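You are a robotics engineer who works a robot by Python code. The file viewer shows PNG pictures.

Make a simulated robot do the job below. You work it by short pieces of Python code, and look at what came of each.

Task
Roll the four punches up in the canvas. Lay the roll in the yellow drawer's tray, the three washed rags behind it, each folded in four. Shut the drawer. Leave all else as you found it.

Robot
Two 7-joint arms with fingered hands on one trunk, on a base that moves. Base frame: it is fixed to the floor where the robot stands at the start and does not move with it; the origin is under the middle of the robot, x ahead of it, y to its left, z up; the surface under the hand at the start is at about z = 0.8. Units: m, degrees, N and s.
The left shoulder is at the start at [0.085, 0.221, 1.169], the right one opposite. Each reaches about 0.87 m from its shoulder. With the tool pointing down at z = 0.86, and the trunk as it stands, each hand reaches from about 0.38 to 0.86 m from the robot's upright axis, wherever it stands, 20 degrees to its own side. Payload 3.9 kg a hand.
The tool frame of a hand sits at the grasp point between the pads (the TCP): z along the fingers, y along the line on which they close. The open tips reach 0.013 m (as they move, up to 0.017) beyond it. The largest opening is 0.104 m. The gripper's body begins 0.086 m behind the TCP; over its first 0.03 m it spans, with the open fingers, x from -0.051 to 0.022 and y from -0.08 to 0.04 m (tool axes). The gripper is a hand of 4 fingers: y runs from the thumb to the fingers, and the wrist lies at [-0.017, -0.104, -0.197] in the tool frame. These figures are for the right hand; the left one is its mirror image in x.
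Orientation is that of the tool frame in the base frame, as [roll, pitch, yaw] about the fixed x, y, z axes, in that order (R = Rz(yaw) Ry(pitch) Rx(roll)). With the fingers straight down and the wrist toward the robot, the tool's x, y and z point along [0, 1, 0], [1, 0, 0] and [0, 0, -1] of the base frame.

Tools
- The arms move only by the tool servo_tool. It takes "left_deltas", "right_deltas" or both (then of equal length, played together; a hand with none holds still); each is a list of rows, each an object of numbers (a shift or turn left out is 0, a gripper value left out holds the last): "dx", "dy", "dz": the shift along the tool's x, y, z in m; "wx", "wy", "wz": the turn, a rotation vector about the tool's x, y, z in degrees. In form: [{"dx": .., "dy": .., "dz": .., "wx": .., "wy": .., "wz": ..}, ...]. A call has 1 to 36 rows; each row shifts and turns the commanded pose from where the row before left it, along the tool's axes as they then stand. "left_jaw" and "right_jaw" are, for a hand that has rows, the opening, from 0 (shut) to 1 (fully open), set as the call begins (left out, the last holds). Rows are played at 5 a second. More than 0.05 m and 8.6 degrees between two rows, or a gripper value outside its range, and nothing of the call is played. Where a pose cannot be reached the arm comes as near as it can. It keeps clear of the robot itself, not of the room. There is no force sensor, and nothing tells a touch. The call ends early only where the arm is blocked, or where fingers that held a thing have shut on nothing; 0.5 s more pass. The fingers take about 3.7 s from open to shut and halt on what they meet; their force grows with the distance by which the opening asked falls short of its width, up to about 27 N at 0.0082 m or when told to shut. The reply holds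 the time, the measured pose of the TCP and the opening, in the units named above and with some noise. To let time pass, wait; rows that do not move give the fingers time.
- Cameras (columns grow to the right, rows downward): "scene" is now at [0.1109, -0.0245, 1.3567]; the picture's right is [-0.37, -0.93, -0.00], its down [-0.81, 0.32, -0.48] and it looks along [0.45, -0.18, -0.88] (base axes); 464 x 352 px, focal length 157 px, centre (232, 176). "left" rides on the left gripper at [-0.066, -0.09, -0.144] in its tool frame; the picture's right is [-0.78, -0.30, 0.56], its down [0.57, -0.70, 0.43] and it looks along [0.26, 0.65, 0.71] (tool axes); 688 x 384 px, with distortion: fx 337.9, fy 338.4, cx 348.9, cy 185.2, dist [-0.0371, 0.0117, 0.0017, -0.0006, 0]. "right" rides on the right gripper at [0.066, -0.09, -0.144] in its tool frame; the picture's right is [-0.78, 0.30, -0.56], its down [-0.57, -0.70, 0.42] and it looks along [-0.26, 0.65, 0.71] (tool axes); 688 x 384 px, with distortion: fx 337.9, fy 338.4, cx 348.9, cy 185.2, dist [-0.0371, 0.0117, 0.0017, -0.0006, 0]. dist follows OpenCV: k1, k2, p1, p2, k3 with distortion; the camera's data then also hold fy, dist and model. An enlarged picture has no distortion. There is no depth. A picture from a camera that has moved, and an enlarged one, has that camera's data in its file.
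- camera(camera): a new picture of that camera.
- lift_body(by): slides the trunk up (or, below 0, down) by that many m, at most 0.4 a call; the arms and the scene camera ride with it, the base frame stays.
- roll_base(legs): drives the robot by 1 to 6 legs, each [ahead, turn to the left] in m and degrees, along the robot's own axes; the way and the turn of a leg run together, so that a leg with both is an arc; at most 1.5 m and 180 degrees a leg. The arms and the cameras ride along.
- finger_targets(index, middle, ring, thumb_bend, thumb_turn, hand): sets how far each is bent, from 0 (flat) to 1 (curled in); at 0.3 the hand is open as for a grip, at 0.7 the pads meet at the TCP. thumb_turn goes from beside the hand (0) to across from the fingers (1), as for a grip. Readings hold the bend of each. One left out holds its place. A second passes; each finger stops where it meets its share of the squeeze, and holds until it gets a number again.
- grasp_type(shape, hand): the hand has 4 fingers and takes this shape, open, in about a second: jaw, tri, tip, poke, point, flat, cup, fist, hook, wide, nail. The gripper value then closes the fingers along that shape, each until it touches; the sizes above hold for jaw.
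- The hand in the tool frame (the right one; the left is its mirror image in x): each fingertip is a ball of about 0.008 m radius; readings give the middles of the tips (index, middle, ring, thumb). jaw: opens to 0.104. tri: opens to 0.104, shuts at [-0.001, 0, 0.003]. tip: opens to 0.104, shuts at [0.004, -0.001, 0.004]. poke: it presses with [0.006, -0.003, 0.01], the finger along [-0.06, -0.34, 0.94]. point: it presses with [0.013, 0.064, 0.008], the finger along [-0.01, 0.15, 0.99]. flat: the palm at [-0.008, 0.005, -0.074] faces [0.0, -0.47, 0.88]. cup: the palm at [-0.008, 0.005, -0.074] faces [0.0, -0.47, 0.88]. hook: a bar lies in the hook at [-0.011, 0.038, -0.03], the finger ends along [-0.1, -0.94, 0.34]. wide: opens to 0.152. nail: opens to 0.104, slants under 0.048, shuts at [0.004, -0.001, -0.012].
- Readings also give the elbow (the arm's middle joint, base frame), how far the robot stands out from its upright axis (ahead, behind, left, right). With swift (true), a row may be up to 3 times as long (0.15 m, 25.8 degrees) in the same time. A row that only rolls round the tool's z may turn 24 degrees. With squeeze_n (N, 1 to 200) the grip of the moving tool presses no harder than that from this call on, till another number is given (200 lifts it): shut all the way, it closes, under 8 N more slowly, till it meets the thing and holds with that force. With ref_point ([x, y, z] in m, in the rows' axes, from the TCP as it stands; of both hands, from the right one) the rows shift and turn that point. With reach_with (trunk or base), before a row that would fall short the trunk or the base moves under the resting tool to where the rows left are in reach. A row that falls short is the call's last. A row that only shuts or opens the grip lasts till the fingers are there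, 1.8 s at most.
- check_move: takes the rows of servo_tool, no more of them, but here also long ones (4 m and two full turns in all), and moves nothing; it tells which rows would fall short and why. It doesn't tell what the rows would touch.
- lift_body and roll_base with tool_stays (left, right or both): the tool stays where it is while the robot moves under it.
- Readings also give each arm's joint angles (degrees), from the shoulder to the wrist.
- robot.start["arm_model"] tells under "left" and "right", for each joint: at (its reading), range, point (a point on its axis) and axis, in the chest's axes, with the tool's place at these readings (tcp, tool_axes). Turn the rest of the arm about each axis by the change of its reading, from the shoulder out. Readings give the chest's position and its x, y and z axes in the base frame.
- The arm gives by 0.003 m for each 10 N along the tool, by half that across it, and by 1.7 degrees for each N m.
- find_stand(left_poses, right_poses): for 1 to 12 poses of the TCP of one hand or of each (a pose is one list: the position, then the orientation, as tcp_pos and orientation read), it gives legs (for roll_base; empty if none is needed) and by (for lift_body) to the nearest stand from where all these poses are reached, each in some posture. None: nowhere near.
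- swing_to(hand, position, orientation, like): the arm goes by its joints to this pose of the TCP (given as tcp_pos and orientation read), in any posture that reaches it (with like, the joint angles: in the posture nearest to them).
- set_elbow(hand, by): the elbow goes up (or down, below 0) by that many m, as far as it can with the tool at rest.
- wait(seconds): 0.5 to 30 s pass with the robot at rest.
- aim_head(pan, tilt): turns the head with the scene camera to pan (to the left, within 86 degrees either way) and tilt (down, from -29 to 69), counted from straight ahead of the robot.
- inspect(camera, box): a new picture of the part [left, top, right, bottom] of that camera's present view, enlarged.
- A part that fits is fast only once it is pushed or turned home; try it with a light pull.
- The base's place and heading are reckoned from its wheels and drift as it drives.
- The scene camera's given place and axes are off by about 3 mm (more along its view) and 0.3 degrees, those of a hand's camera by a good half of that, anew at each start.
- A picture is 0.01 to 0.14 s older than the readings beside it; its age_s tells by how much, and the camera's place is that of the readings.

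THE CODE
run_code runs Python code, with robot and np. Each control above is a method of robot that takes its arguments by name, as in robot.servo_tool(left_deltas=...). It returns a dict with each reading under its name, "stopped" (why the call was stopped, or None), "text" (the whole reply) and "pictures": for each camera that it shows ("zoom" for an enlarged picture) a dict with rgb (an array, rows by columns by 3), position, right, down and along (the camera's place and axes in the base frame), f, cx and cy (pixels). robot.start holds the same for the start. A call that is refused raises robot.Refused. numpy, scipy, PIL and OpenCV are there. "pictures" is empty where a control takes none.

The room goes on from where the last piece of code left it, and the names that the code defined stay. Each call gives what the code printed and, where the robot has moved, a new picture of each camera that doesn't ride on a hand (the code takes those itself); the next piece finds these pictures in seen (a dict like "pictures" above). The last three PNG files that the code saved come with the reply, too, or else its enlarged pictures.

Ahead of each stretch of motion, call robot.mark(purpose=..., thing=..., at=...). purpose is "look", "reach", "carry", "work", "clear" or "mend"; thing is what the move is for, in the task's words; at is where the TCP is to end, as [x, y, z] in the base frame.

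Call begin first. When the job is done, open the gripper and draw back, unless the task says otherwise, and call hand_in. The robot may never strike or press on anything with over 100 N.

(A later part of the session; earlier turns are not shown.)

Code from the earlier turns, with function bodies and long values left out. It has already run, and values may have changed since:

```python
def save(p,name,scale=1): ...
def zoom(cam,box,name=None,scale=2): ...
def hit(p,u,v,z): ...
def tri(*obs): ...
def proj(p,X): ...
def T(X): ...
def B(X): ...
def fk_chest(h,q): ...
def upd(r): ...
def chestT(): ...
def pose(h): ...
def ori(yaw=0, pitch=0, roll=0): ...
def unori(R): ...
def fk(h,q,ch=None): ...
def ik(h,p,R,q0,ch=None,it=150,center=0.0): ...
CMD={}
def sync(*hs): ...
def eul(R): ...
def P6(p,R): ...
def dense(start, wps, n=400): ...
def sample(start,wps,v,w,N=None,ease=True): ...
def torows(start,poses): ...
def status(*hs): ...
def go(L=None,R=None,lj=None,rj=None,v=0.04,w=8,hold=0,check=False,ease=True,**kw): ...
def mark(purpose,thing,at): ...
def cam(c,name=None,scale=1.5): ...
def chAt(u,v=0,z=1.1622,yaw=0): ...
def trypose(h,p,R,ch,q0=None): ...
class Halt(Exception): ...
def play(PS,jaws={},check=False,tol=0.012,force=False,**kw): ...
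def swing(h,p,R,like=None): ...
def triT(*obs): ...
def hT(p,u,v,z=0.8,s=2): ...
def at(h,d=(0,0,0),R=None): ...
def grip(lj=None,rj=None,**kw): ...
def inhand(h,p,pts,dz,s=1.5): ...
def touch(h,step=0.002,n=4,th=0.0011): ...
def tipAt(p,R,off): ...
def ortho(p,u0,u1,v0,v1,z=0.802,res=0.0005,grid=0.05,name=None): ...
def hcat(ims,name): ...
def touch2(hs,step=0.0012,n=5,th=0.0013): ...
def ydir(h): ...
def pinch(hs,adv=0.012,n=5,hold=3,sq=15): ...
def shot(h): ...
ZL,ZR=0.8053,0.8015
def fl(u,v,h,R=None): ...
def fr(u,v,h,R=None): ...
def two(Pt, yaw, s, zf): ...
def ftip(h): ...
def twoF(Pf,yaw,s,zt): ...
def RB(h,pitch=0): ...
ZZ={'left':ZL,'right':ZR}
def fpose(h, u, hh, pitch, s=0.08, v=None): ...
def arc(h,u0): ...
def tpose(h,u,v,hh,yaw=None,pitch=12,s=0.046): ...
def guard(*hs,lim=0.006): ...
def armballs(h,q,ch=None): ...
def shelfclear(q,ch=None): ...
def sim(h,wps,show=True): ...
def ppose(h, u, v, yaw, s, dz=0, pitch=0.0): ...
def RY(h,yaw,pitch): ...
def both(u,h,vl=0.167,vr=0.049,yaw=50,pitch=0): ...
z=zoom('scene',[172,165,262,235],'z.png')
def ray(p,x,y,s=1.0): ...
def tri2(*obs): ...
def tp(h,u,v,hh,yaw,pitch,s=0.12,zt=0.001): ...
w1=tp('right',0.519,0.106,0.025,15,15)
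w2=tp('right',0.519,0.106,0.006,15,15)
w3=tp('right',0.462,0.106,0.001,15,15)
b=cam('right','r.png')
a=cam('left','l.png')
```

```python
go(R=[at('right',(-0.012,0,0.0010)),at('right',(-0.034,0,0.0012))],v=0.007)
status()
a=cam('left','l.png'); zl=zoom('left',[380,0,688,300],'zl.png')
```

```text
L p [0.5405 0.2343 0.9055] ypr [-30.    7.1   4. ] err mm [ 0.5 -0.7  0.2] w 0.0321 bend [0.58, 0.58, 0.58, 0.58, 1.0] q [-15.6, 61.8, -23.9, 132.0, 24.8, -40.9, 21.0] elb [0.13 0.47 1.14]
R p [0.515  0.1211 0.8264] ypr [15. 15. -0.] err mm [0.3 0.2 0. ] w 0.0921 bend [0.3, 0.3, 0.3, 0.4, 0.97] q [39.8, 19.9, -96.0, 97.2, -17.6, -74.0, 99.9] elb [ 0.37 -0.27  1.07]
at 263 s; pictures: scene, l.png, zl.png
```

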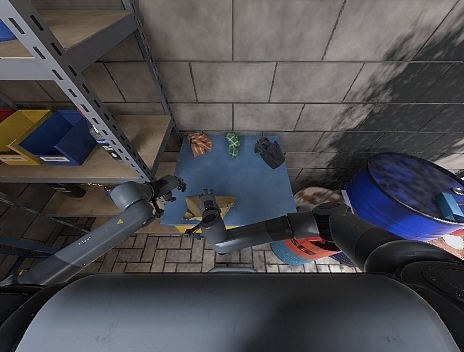

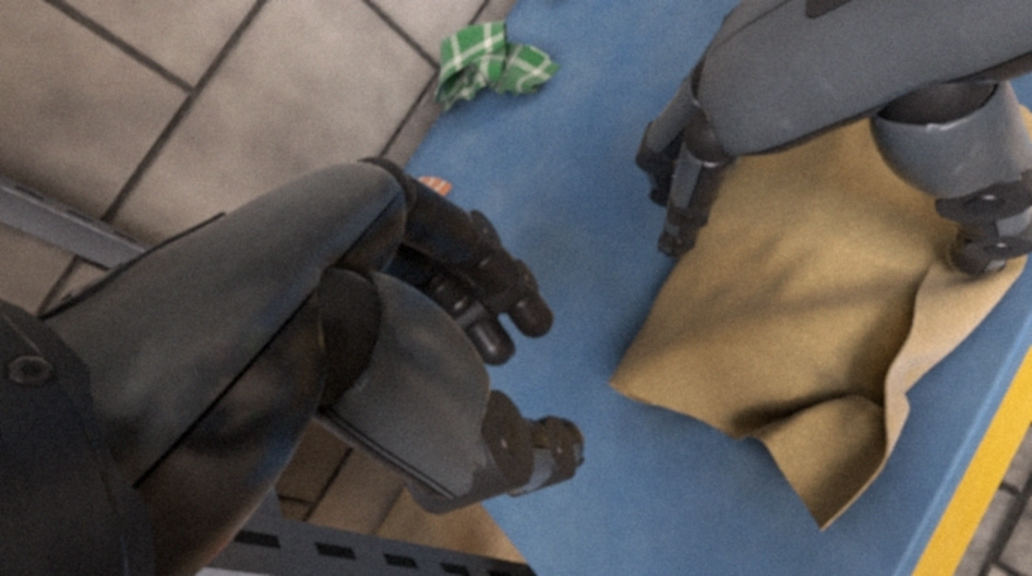

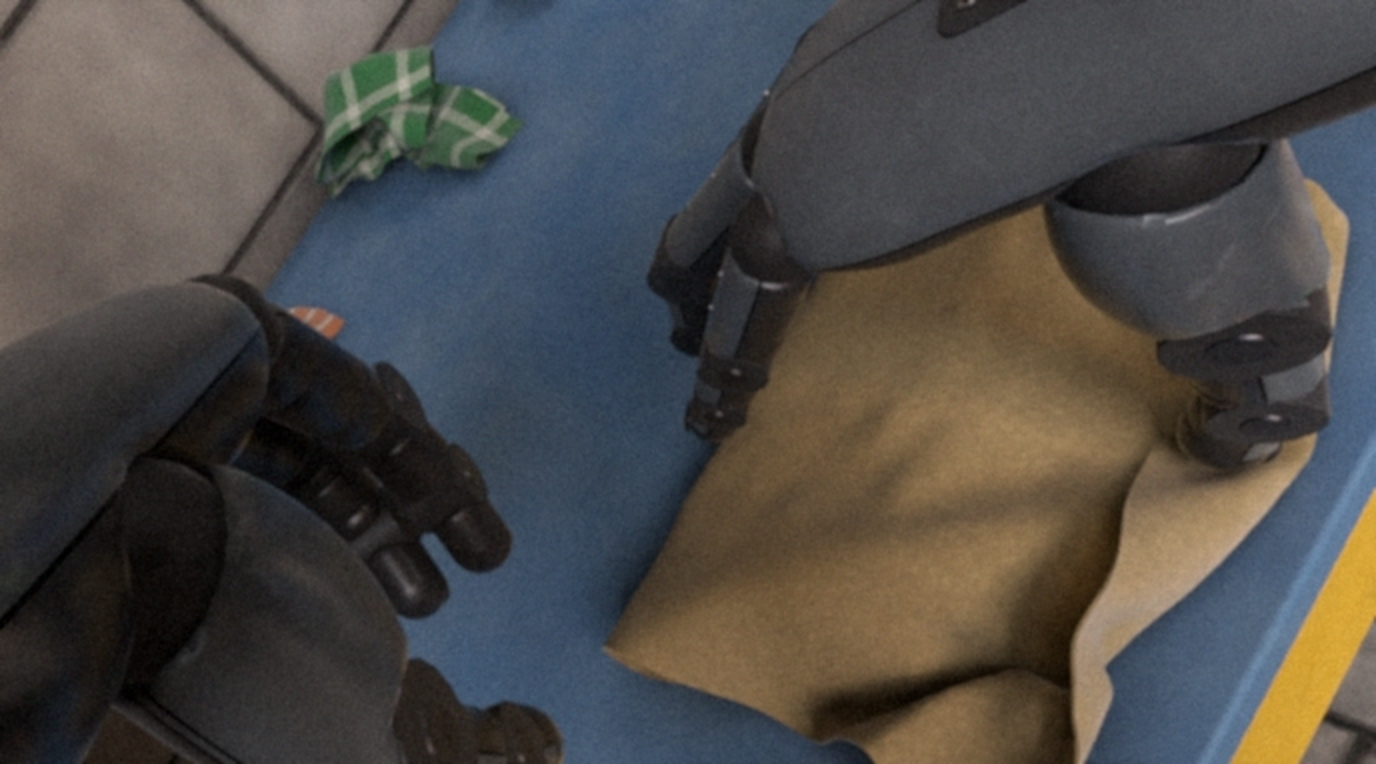

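```python
go(R=[at('right',(-0.005,0,0.003)),at('right',(-0.006,0,0.016)),at('right',(0.025,-0.01,0.04))],v=0.008)
status()
a=cam('left','l.png'); b=cam('right','r.png'); z=zoom('scene',[172,165,262,235],'z.png')
```

```text
L p [0.5405 0.2343 0.9055] ypr [-30.    7.1   4. ] err mm [ 0.5 -0.7  0.2] w 0.0321 bend [0.58, 0.58, 0.58, 0.58, 1.0] q [-15.7, 61.8, -23.8, 132.1, 24.9, -41.0, 21.0] elb [0.13 0.47 1.14]
R p [0.5402 0.1112 0.8664] ypr [14.9 15.1  0.1] err mm [0.5 0.2 0. ] w 0.104 bend [0.3, 0.3, 0.3, 0.3, 0.97] q [42.5, 23.7, -91.9, 103.2, -13.2, -75.0, 95.6] elb [ 0.38 -0.29  1.08]
at 268 s; pictures: scene, l.png, r.png, z.png
```

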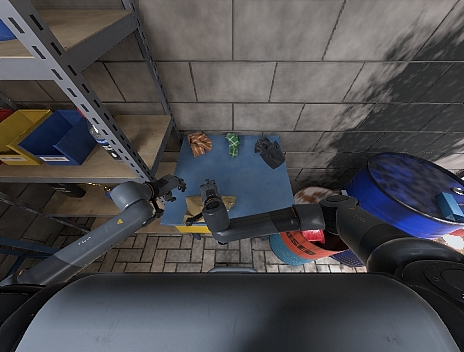

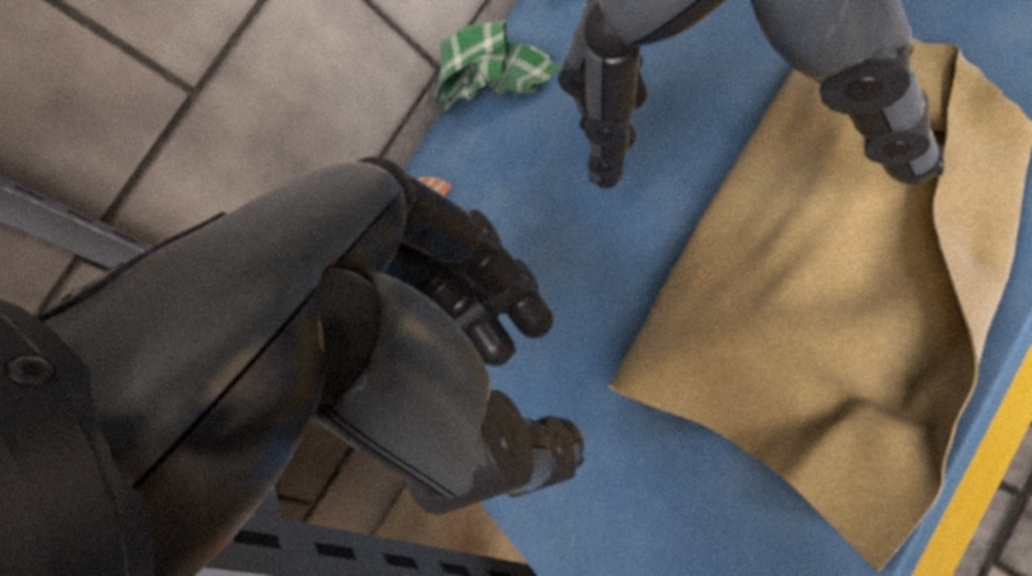

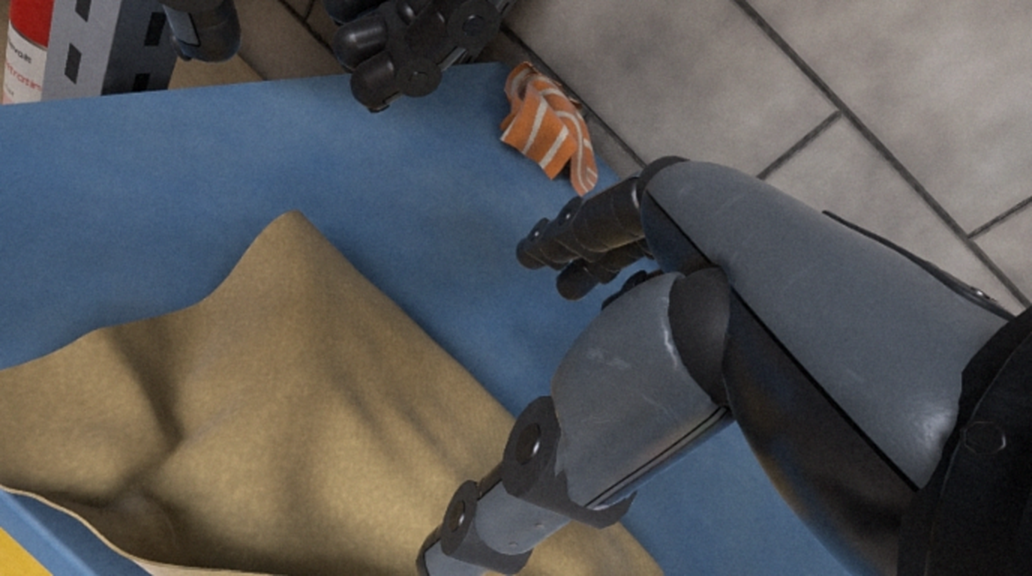

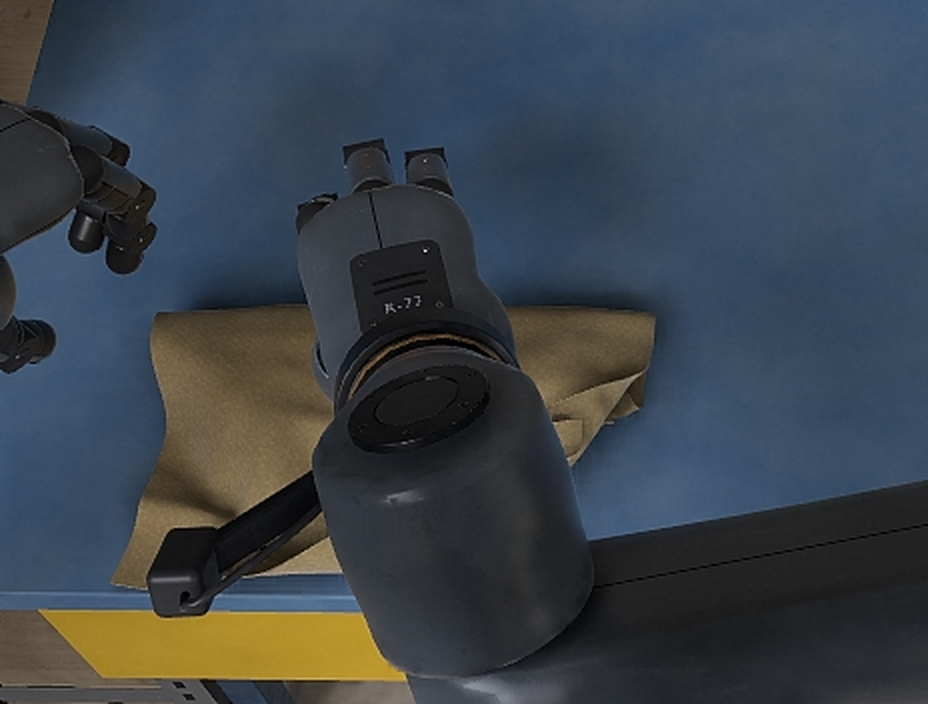

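```python
zl=zoom('left',[500,0,688,260],'zl.png'); zs=zoom('scene',[205,190,245,225],'zs.png')
for pt in [(155,313),(300,306),(520,307),(655,314),(645,412),(610,423),(572,465),(113,583),(330,572)]:
    print(pt,np.round(hT(z,*pt,z=0.81,s=2),4))
for pt in [(957,50),(933,205),(975,340),(1030,122),(940,495),(878,570),(985,330)]:
    print(pt,np.round(hT(a,*pt,z=ZL+0.002,s=1.5),4),np.round(hT(a,*pt,z=ZL+0.02,s=1.5),4))
```

```text
(155, 313) [0.5733 0.2224 0.81  ]
(300, 306) [0.5774 0.1536 0.81  ]
(520, 307) [0.5775 0.0482 0.81  ]
(655, 314) [ 0.574  -0.0164  0.81  ]
(645, 412) [ 0.5236 -0.0114  0.81  ]
(610, 423) [0.5181 0.0047 0.81  ]
(572, 465) [0.4978 0.0216 0.81  ]
(113, 583) [0.4431 0.218  0.81  ]
(330, 572) [0.4484 0.1252 0.81  ]
(957, 50) [ 0.5076 -0.0003  0.8073] [0.4997 0.0175 0.8253]
(933, 205) [0.4862 0.085  0.8073] [0.4801 0.096  0.8253]
(975, 340) [0.4537 0.1379 0.8073] [0.4501 0.1447 0.8253]
(1030, 122) [0.4689 0.0409 0.8073] [0.4641 0.0554 0.8253]
(940, 495) [0.4434 0.1942 0.8073] [0.4407 0.1964 0.8253]
(878, 570) [0.4488 0.2264 0.8073] [0.4457 0.226  0.8253]
(985, 330) [0.4524 0.1332 0.8073] [0.449  0.1403 0.8253]
at 268 s; pictures: zl.png, zs.png
```

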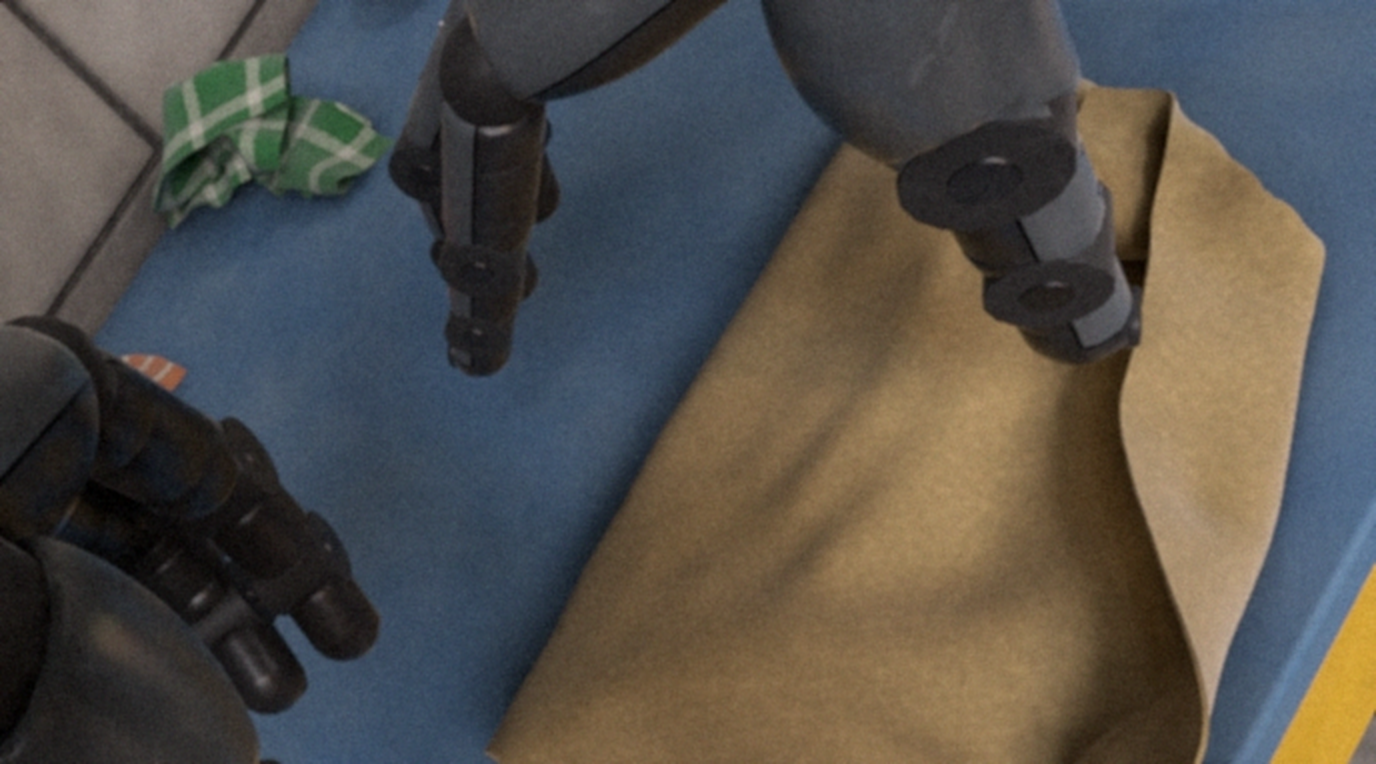

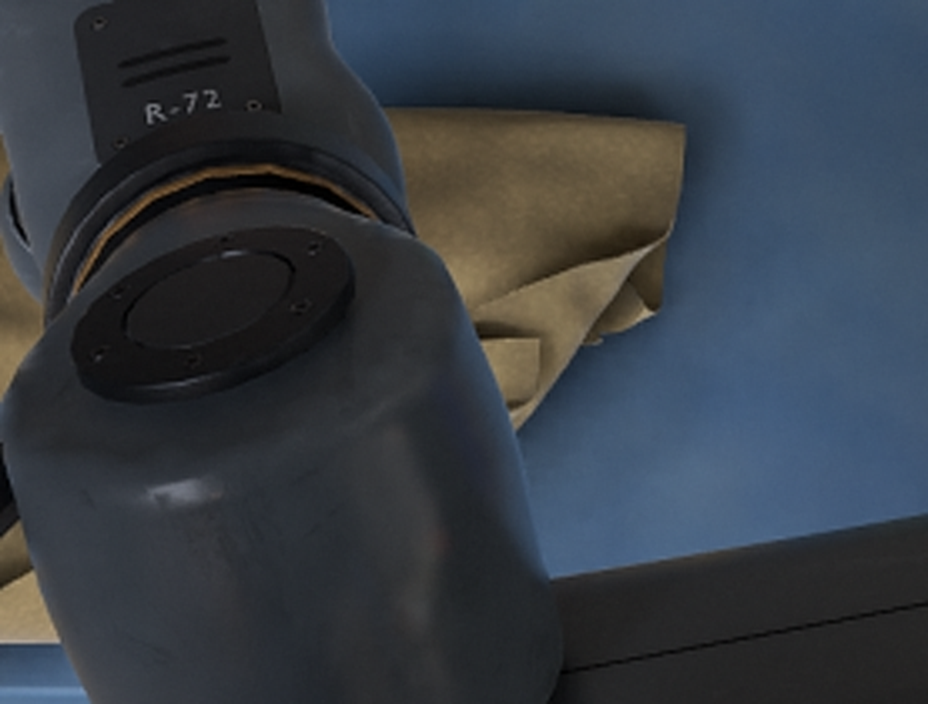

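```python
W=[tp('right',0.499,0.120,0.022,18,15),tp('right',0.497,0.120,0.004,20,15),tp('right',0.480,0.088,0.0025,26,15),tp('right',0.474,0.050,0.0025,34,15),tp('right',0.472,0.010,0.0025,40,15),tp('right',0.472,-0.018,0.004,40,15),tp('right',0.485,-0.03,0.035,32,13)]
sim('right',W)
mark('work','canvas',W[-2][0])
go(R=W,v=0.012)
status()
a=cam('left','l.png'); b=cam('right','r.png'); z=zoom('scene',[172,165,262,235],'z.png')
```

```text
right min shelf clearance 0.000 max err 0.000 q [ 47.  52. -98. 117. -17. -49.  94.] elb [ 0.37 -0.41  1.16] wr [ 0.42 -0.09  1.03]
L p [0.5405 0.2342 0.9055] ypr [-30.    7.1   4. ] err mm [ 0.5 -0.8  0.2] w 0.0321 bend [0.58, 0.58, 0.58, 0.58, 1.0] q [-15.6, 61.8, -23.8, 132.1, 24.9, -41.0, 21.0] elb [0.13 0.47 1.14]
R p [0.5356 0.0015 0.8596] ypr [32.  13.1  0.1] err mm [ 1.2  0.6 -0.4] w 0.104 bend [0.3, 0.3, 0.3, 0.3, 0.97] q [46.9, 51.9, -98.5, 116.7, -17.3, -48.4, 94.5] elb [ 0.37 -0.41  1.16]
at 272 s; pictures: scene, l.png, r.png, z.png
```

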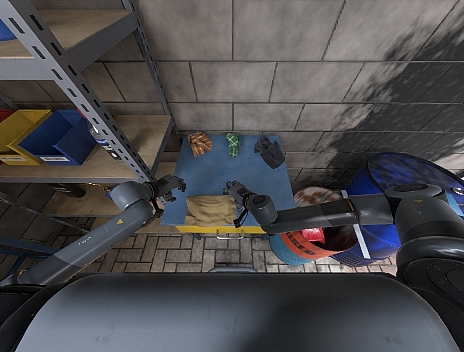

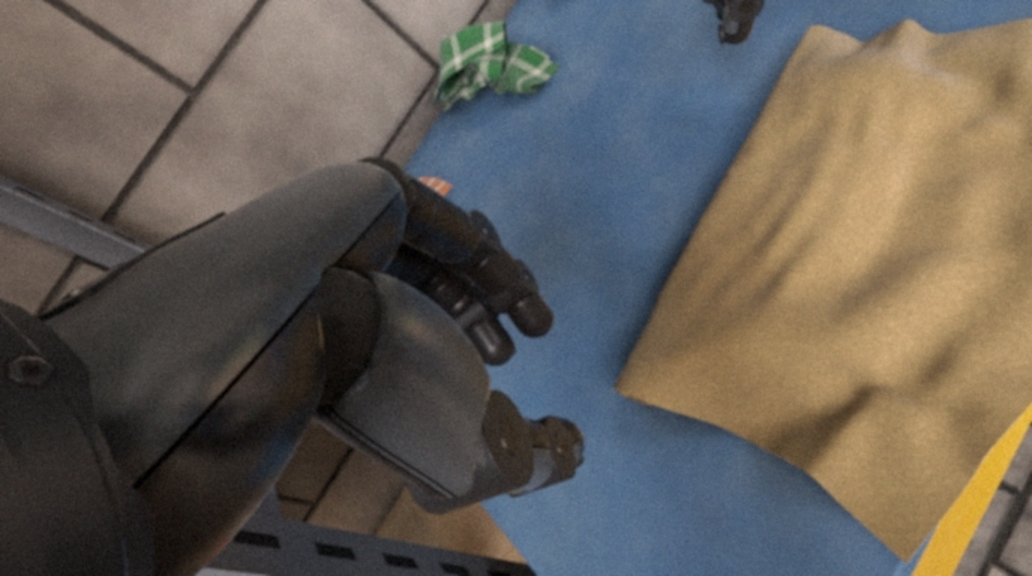

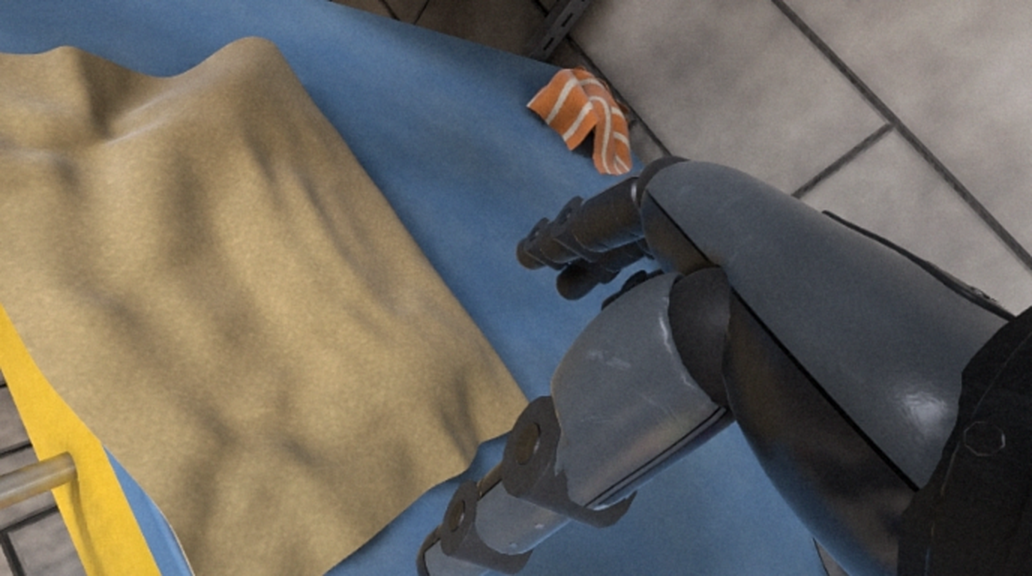

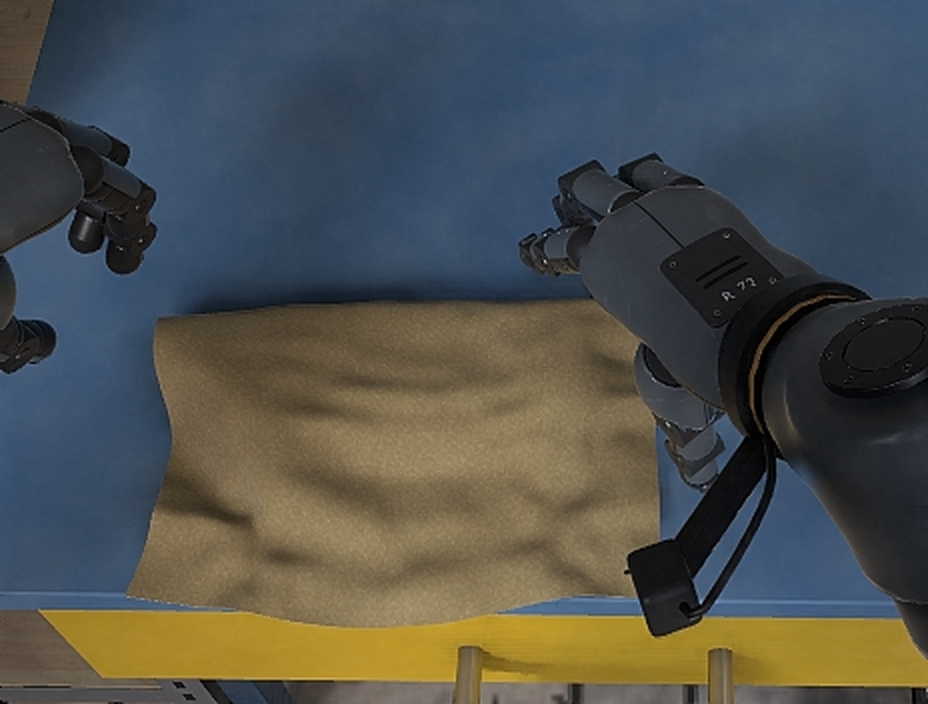

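```python
W=[tp('right',0.52,0.06,0.04,20,14),tp('right',0.534,0.100,0.030,12,14),tp('right',0.535,0.102,0.020,12,14)]
mark('reach','canvas',W[-1][0])
go(R=W,v=0.02)
touch2(['right'],step=0.0012,n=7,th=0.0009)
status(); print('hh', CMD['right'][0][2]-tp('right',0,0,0,12,14)[0][2])
a=cam('left','l.png')
```

```text
right touch z 0.8390 cmd 0.8376
L p [0.5401 0.2341 0.9057] ypr [-30.    7.1   4. ] err mm [ 0.1 -0.9  0.4] w 0.0321 bend [0.58, 0.58, 0.58, 0.58, 1.0] q [-15.6, 61.8, -23.8, 132.1, 24.8, -41.0, 21.0] elb [0.13 0.47 1.14]
R p [0.5912 0.1152 0.839 ] ypr [12.1 13.7 -0.1] err mm [-0.5  1.2  1.4] w 0.0972 bend [0.3, 0.3, 0.3, 0.35, 0.98] q [48.2, 20.1, -93.3, 91.3, -6.7, -69.2, 100.0] elb [ 0.4  -0.26  1.1 ]
hh 0.011600000000000055
at 277 s; pictures: scene, l.png
```

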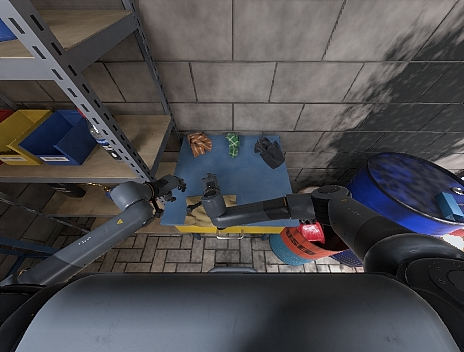

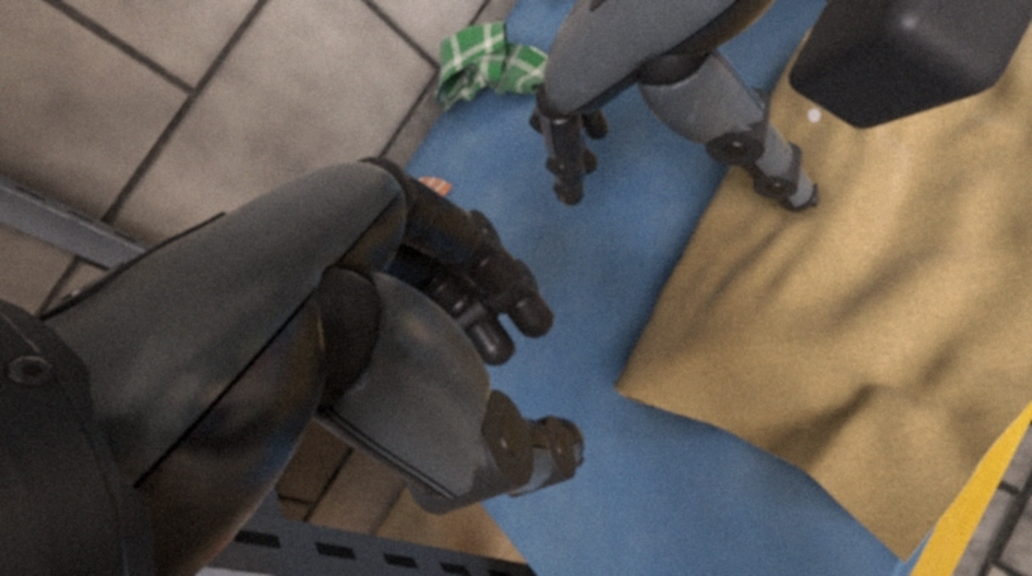

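```python
mark('work','canvas',CMD['right'][0]+[0.066,0,0])
go(R=at('right',(0.036,0,0)),v=0.006)
status()
a=cam('left','l.png'); b=cam('right','r.png'); z=zoom('scene',[172,155,262,225],'z.png')
```

```text
L p [0.5401 0.2342 0.9057] ypr [-30.    7.1   4. ] err mm [ 0.1 -0.8  0.4] w 0.0321 bend [0.58, 0.58, 0.58, 0.58, 1.0] q [-15.7, 61.9, -23.8, 132.2, 24.9, -41.0, 21.0] elb [0.13 0.47 1.13]
R p [0.6277 0.1155 0.839 ] ypr [12.1 13.6 -0.1] err mm [-0.   1.4  1.4] w 0.095 bend [0.3, 0.3, 0.3, 0.37, 0.97] q [50.7, 19.2, -92.0, 86.0, -3.7, -64.4, 98.8] elb [ 0.41 -0.26  1.11]
at 281 s; pictures: scene, l.png, r.png, z.png
```

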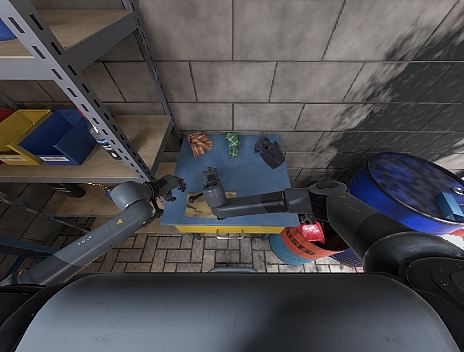

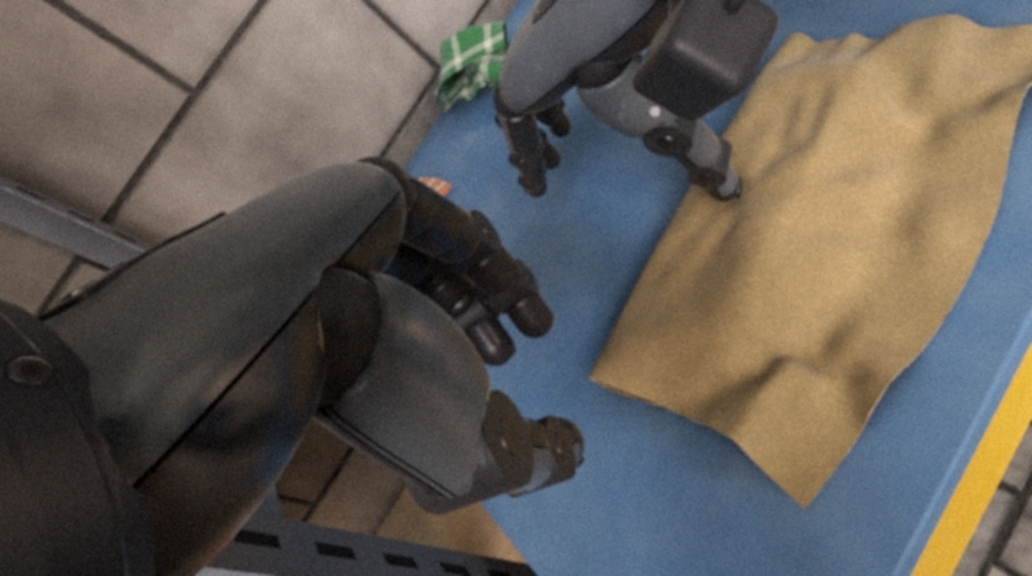

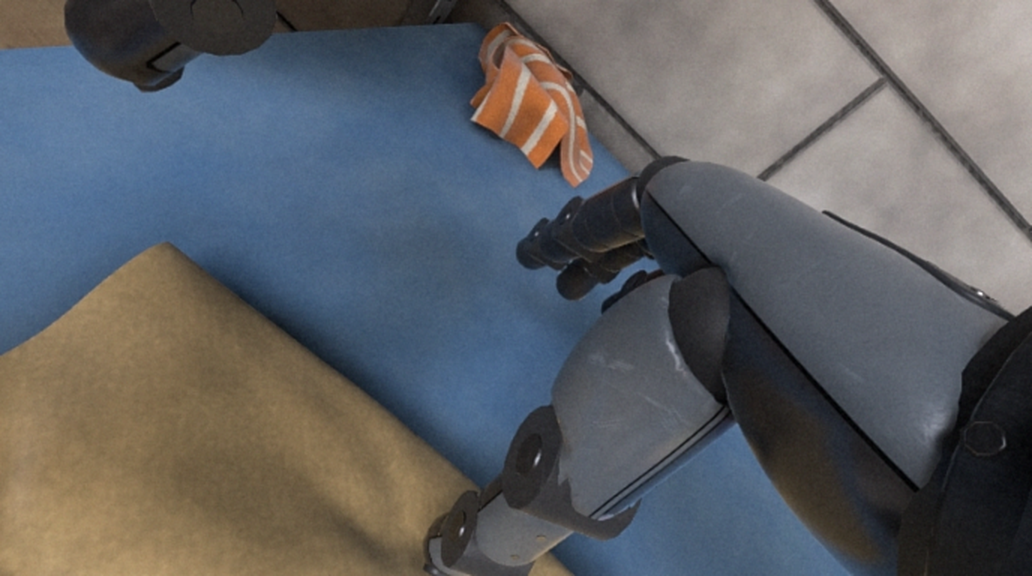

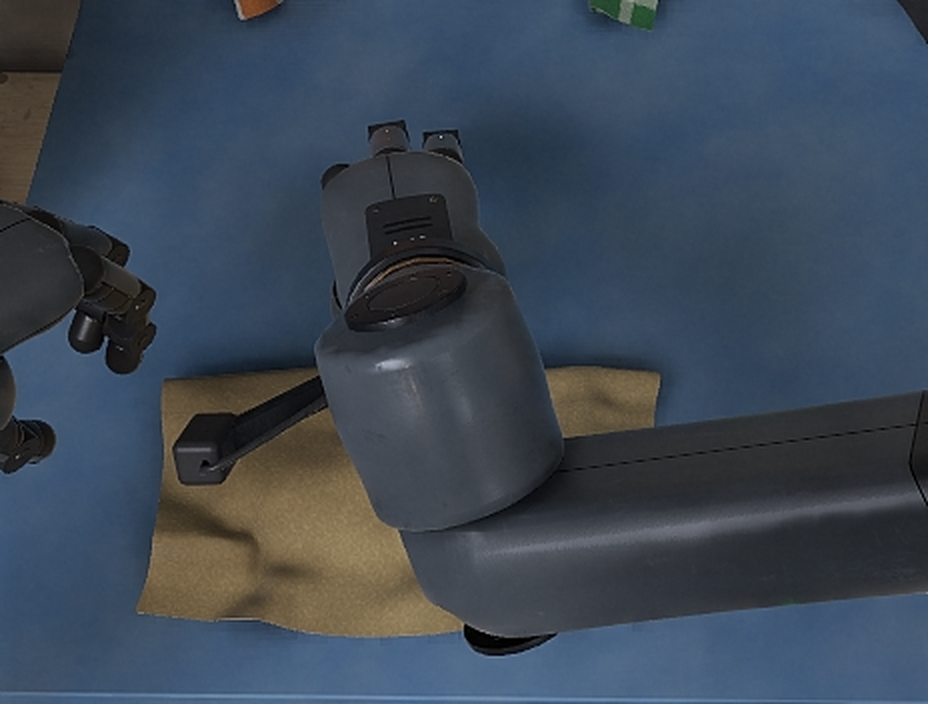

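```python
hh=0.0118
W=[tp('right',0.592,0.102,hh,12,14)]
go(R=W,v=0.007)
W=[tp('right',0.591,0.102,0.026,12,14),tp('right',0.575,0.102,0.030,12,14),tp('right',0.563,0.102,0.024,12,14)]
go(R=W,v=0.012)
status()
a=cam('left','l.png'); z=zoom('scene',[172,155,262,225],'z.png')
for pt in [(165,355),(250,350),(640,348)]: print(pt,np.round(hT(z,*pt,z=0.81,s=2),4))
```

```text
L p [0.5398 0.2343 0.9052] ypr [-30.    7.1   4. ] err mm [-0.2 -0.7 -0.1] w 0.0321 bend [0.58, 0.58, 0.58, 0.58, 1.0] q [-15.8, 61.8, -23.8, 132.1, 24.7, -40.9, 21.0] elb [0.13 0.47 1.14]
R p [0.62   0.1146 0.8497] ypr [12.  14.  -0.2] err mm [ 0.3  0.6 -0.3] w 0.0969 bend [0.3, 0.3, 0.3, 0.35, 0.98] q [50.3, 20.2, -91.6, 89.0, -4.4, -66.6, 98.4] elb [ 0.41 -0.26  1.11]
(165, 355) [0.6058 0.2233 0.81  ]
(250, 350) [0.6088 0.182  0.81  ]
(640, 348) [ 0.611  -0.0094  0.81  ]
at 286 s; pictures: scene, l.png, z.png
```

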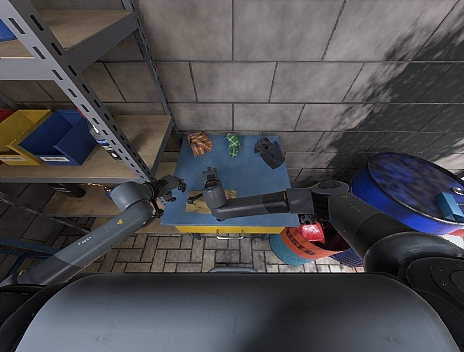

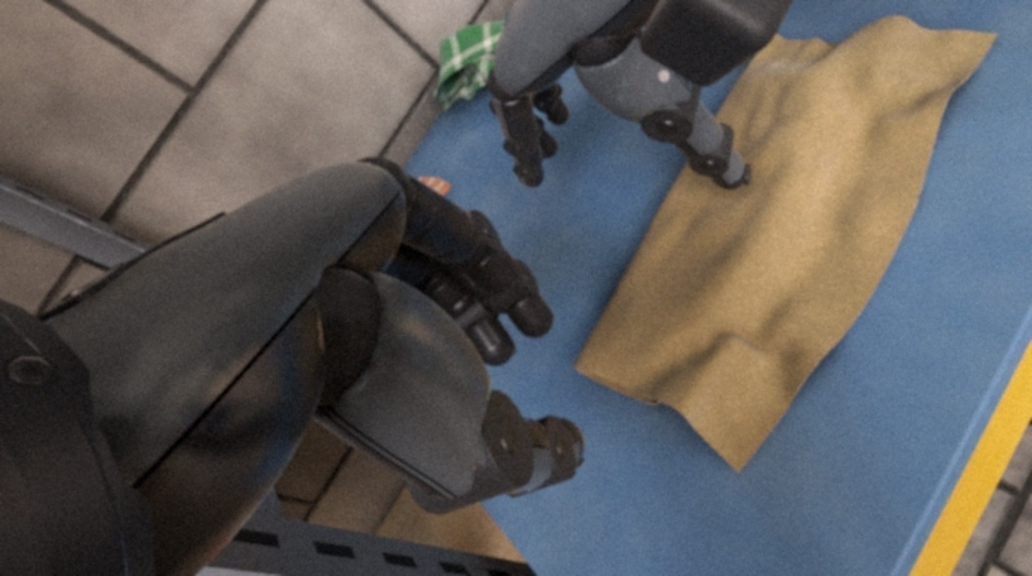

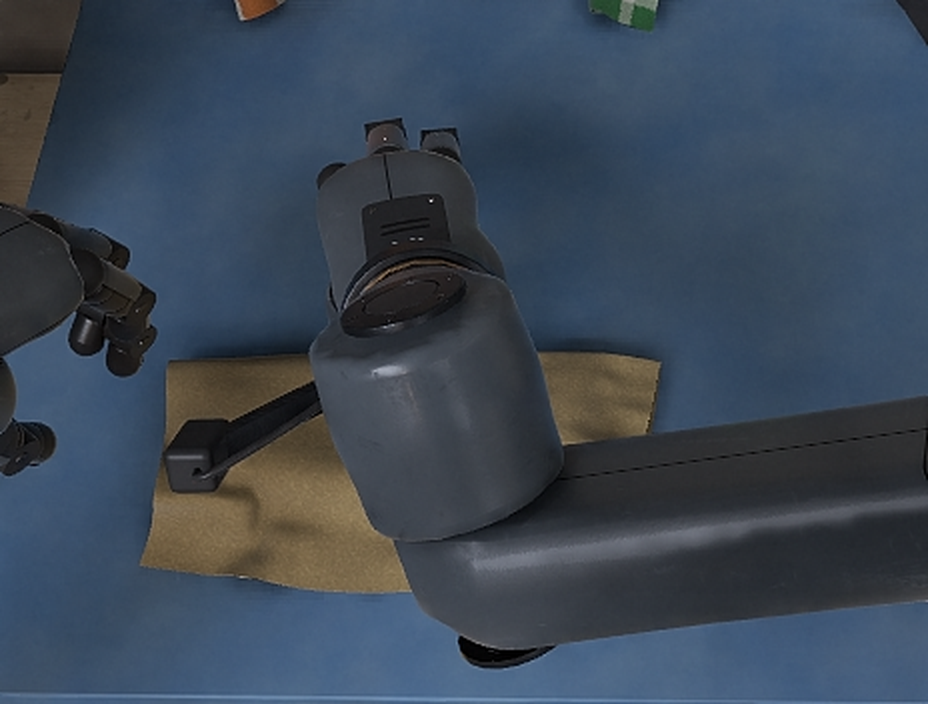

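```python
W=[tp('right',0.561,0.102,0.0160,12,14),tp('right',0.562,0.102,0.0125,12,14),tp('right',0.622,0.102,0.0125,12,14)]
mark('work','canvas',W[-1][0])
go(R=W[:2],v=0.006)
go(R=W[2:],v=0.008)
status()
W=[tp('right',0.621,0.102,0.027,12,14),tp('right',0.605,0.102,0.031,12,14),tp('right',0.593,0.102,0.025,12,14)]
go(R=W,v=0.012)
a=cam('left','l.png'); z=zoom('scene',[172,155,262,225],'z.png')
```

```text
L p [0.5396 0.2341 0.9055] ypr [-30.    7.1   4. ] err mm [-0.4 -0.9  0.2] w 0.0321 bend [0.58, 0.58, 0.58, 0.58, 1.0] q [-15.8, 61.8, -23.8, 132.1, 24.8, -40.9, 21.0] elb [0.13 0.47 1.14]
R p [0.6789 0.1143 0.8389] ypr [12.1 13.8 -0.1] err mm [0.2 0.2 0.4] w 0.0934 bend [0.3, 0.3, 0.3, 0.4, 0.98] q [53.1, 16.7, -89.9, 76.5, -0.6, -57.2, 96.4] elb [ 0.42 -0.24  1.11]
at 292 s; pictures: scene, l.png, z.png
```

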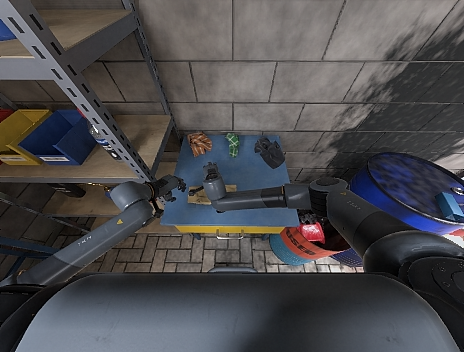

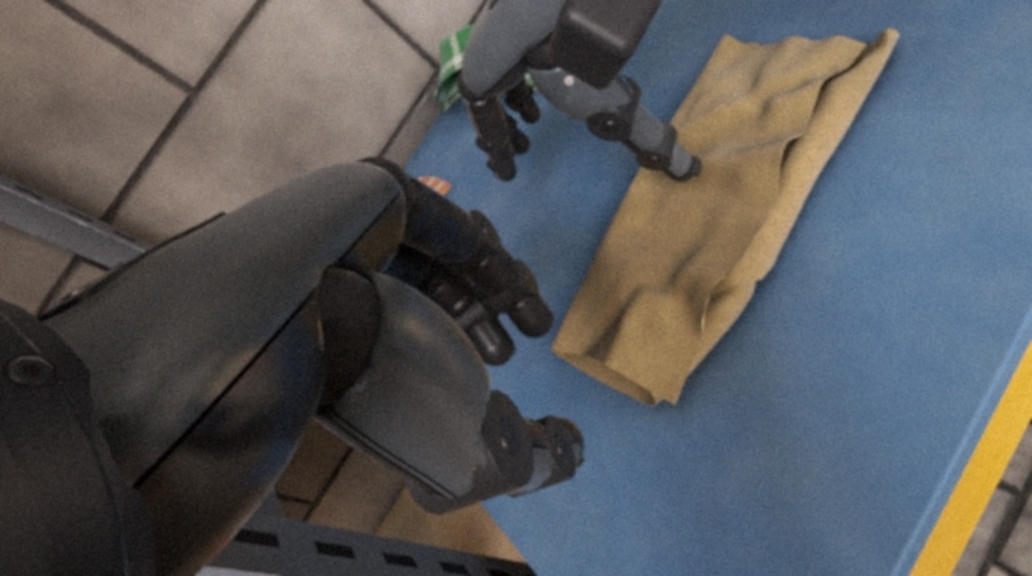

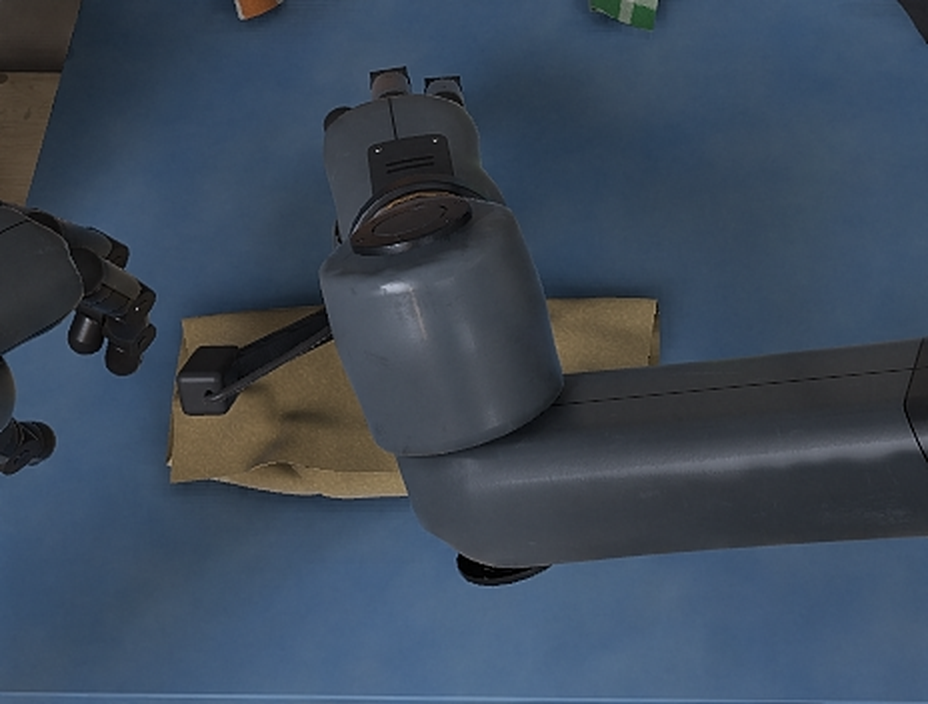

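```python
zl=zoom('left',[360,170,520,290],'zl.png'); zl2=zoom('left',[440,5,620,200],'zl2.png'); zs=zoom('scene',[184,180,216,208],'zs.png')
for pt in [(185,318),(300,306),(600,298),(655,298),(172,484),(330,497),(405,497),(270,466),(350,470)]: print(pt,np.round(hT(z,*pt,z=0.81,s=2),4))
for pt in [(553,352),(675,403),(653,404),(757,282),(898,32),(725,37),(865,42),(790,147),(705,310)]: print(pt,np.round(hT(a,*pt,z=ZL+0.008,s=1.5),4))
```

```text
(185, 318) [0.6264 0.2166 0.81  ]
(300, 306) [0.6336 0.1603 0.81  ]
(600, 298) [0.6391 0.0105 0.81  ]
(655, 298) [ 0.6393 -0.017   0.81  ]
(172, 484) [0.5366 0.2081 0.81  ]
(330, 497) [0.5304 0.1341 0.81  ]
(405, 497) [0.5306 0.0994 0.81  ]
(270, 466) [0.546  0.1638 0.81  ]
(350, 470) [0.5441 0.1262 0.81  ]
(553, 352) [0.628  0.2222 0.8133]
(675, 403) [0.5413 0.2122 0.8133]
(653, 404) [0.5512 0.2179 0.8133]
(757, 282) [0.5353 0.1429 0.8133]
(898, 32) [ 0.5343 -0.0088  0.8133]
(725, 37) [ 0.6428 -0.0197  0.8133]
(865, 42) [ 0.548  -0.0039  0.8133]
(790, 147) [0.5563 0.0656 0.8133]
(705, 310) [0.5523 0.1648 0.8133]
at 292 s; pictures: zl.png, zl2.png, zs.png
```

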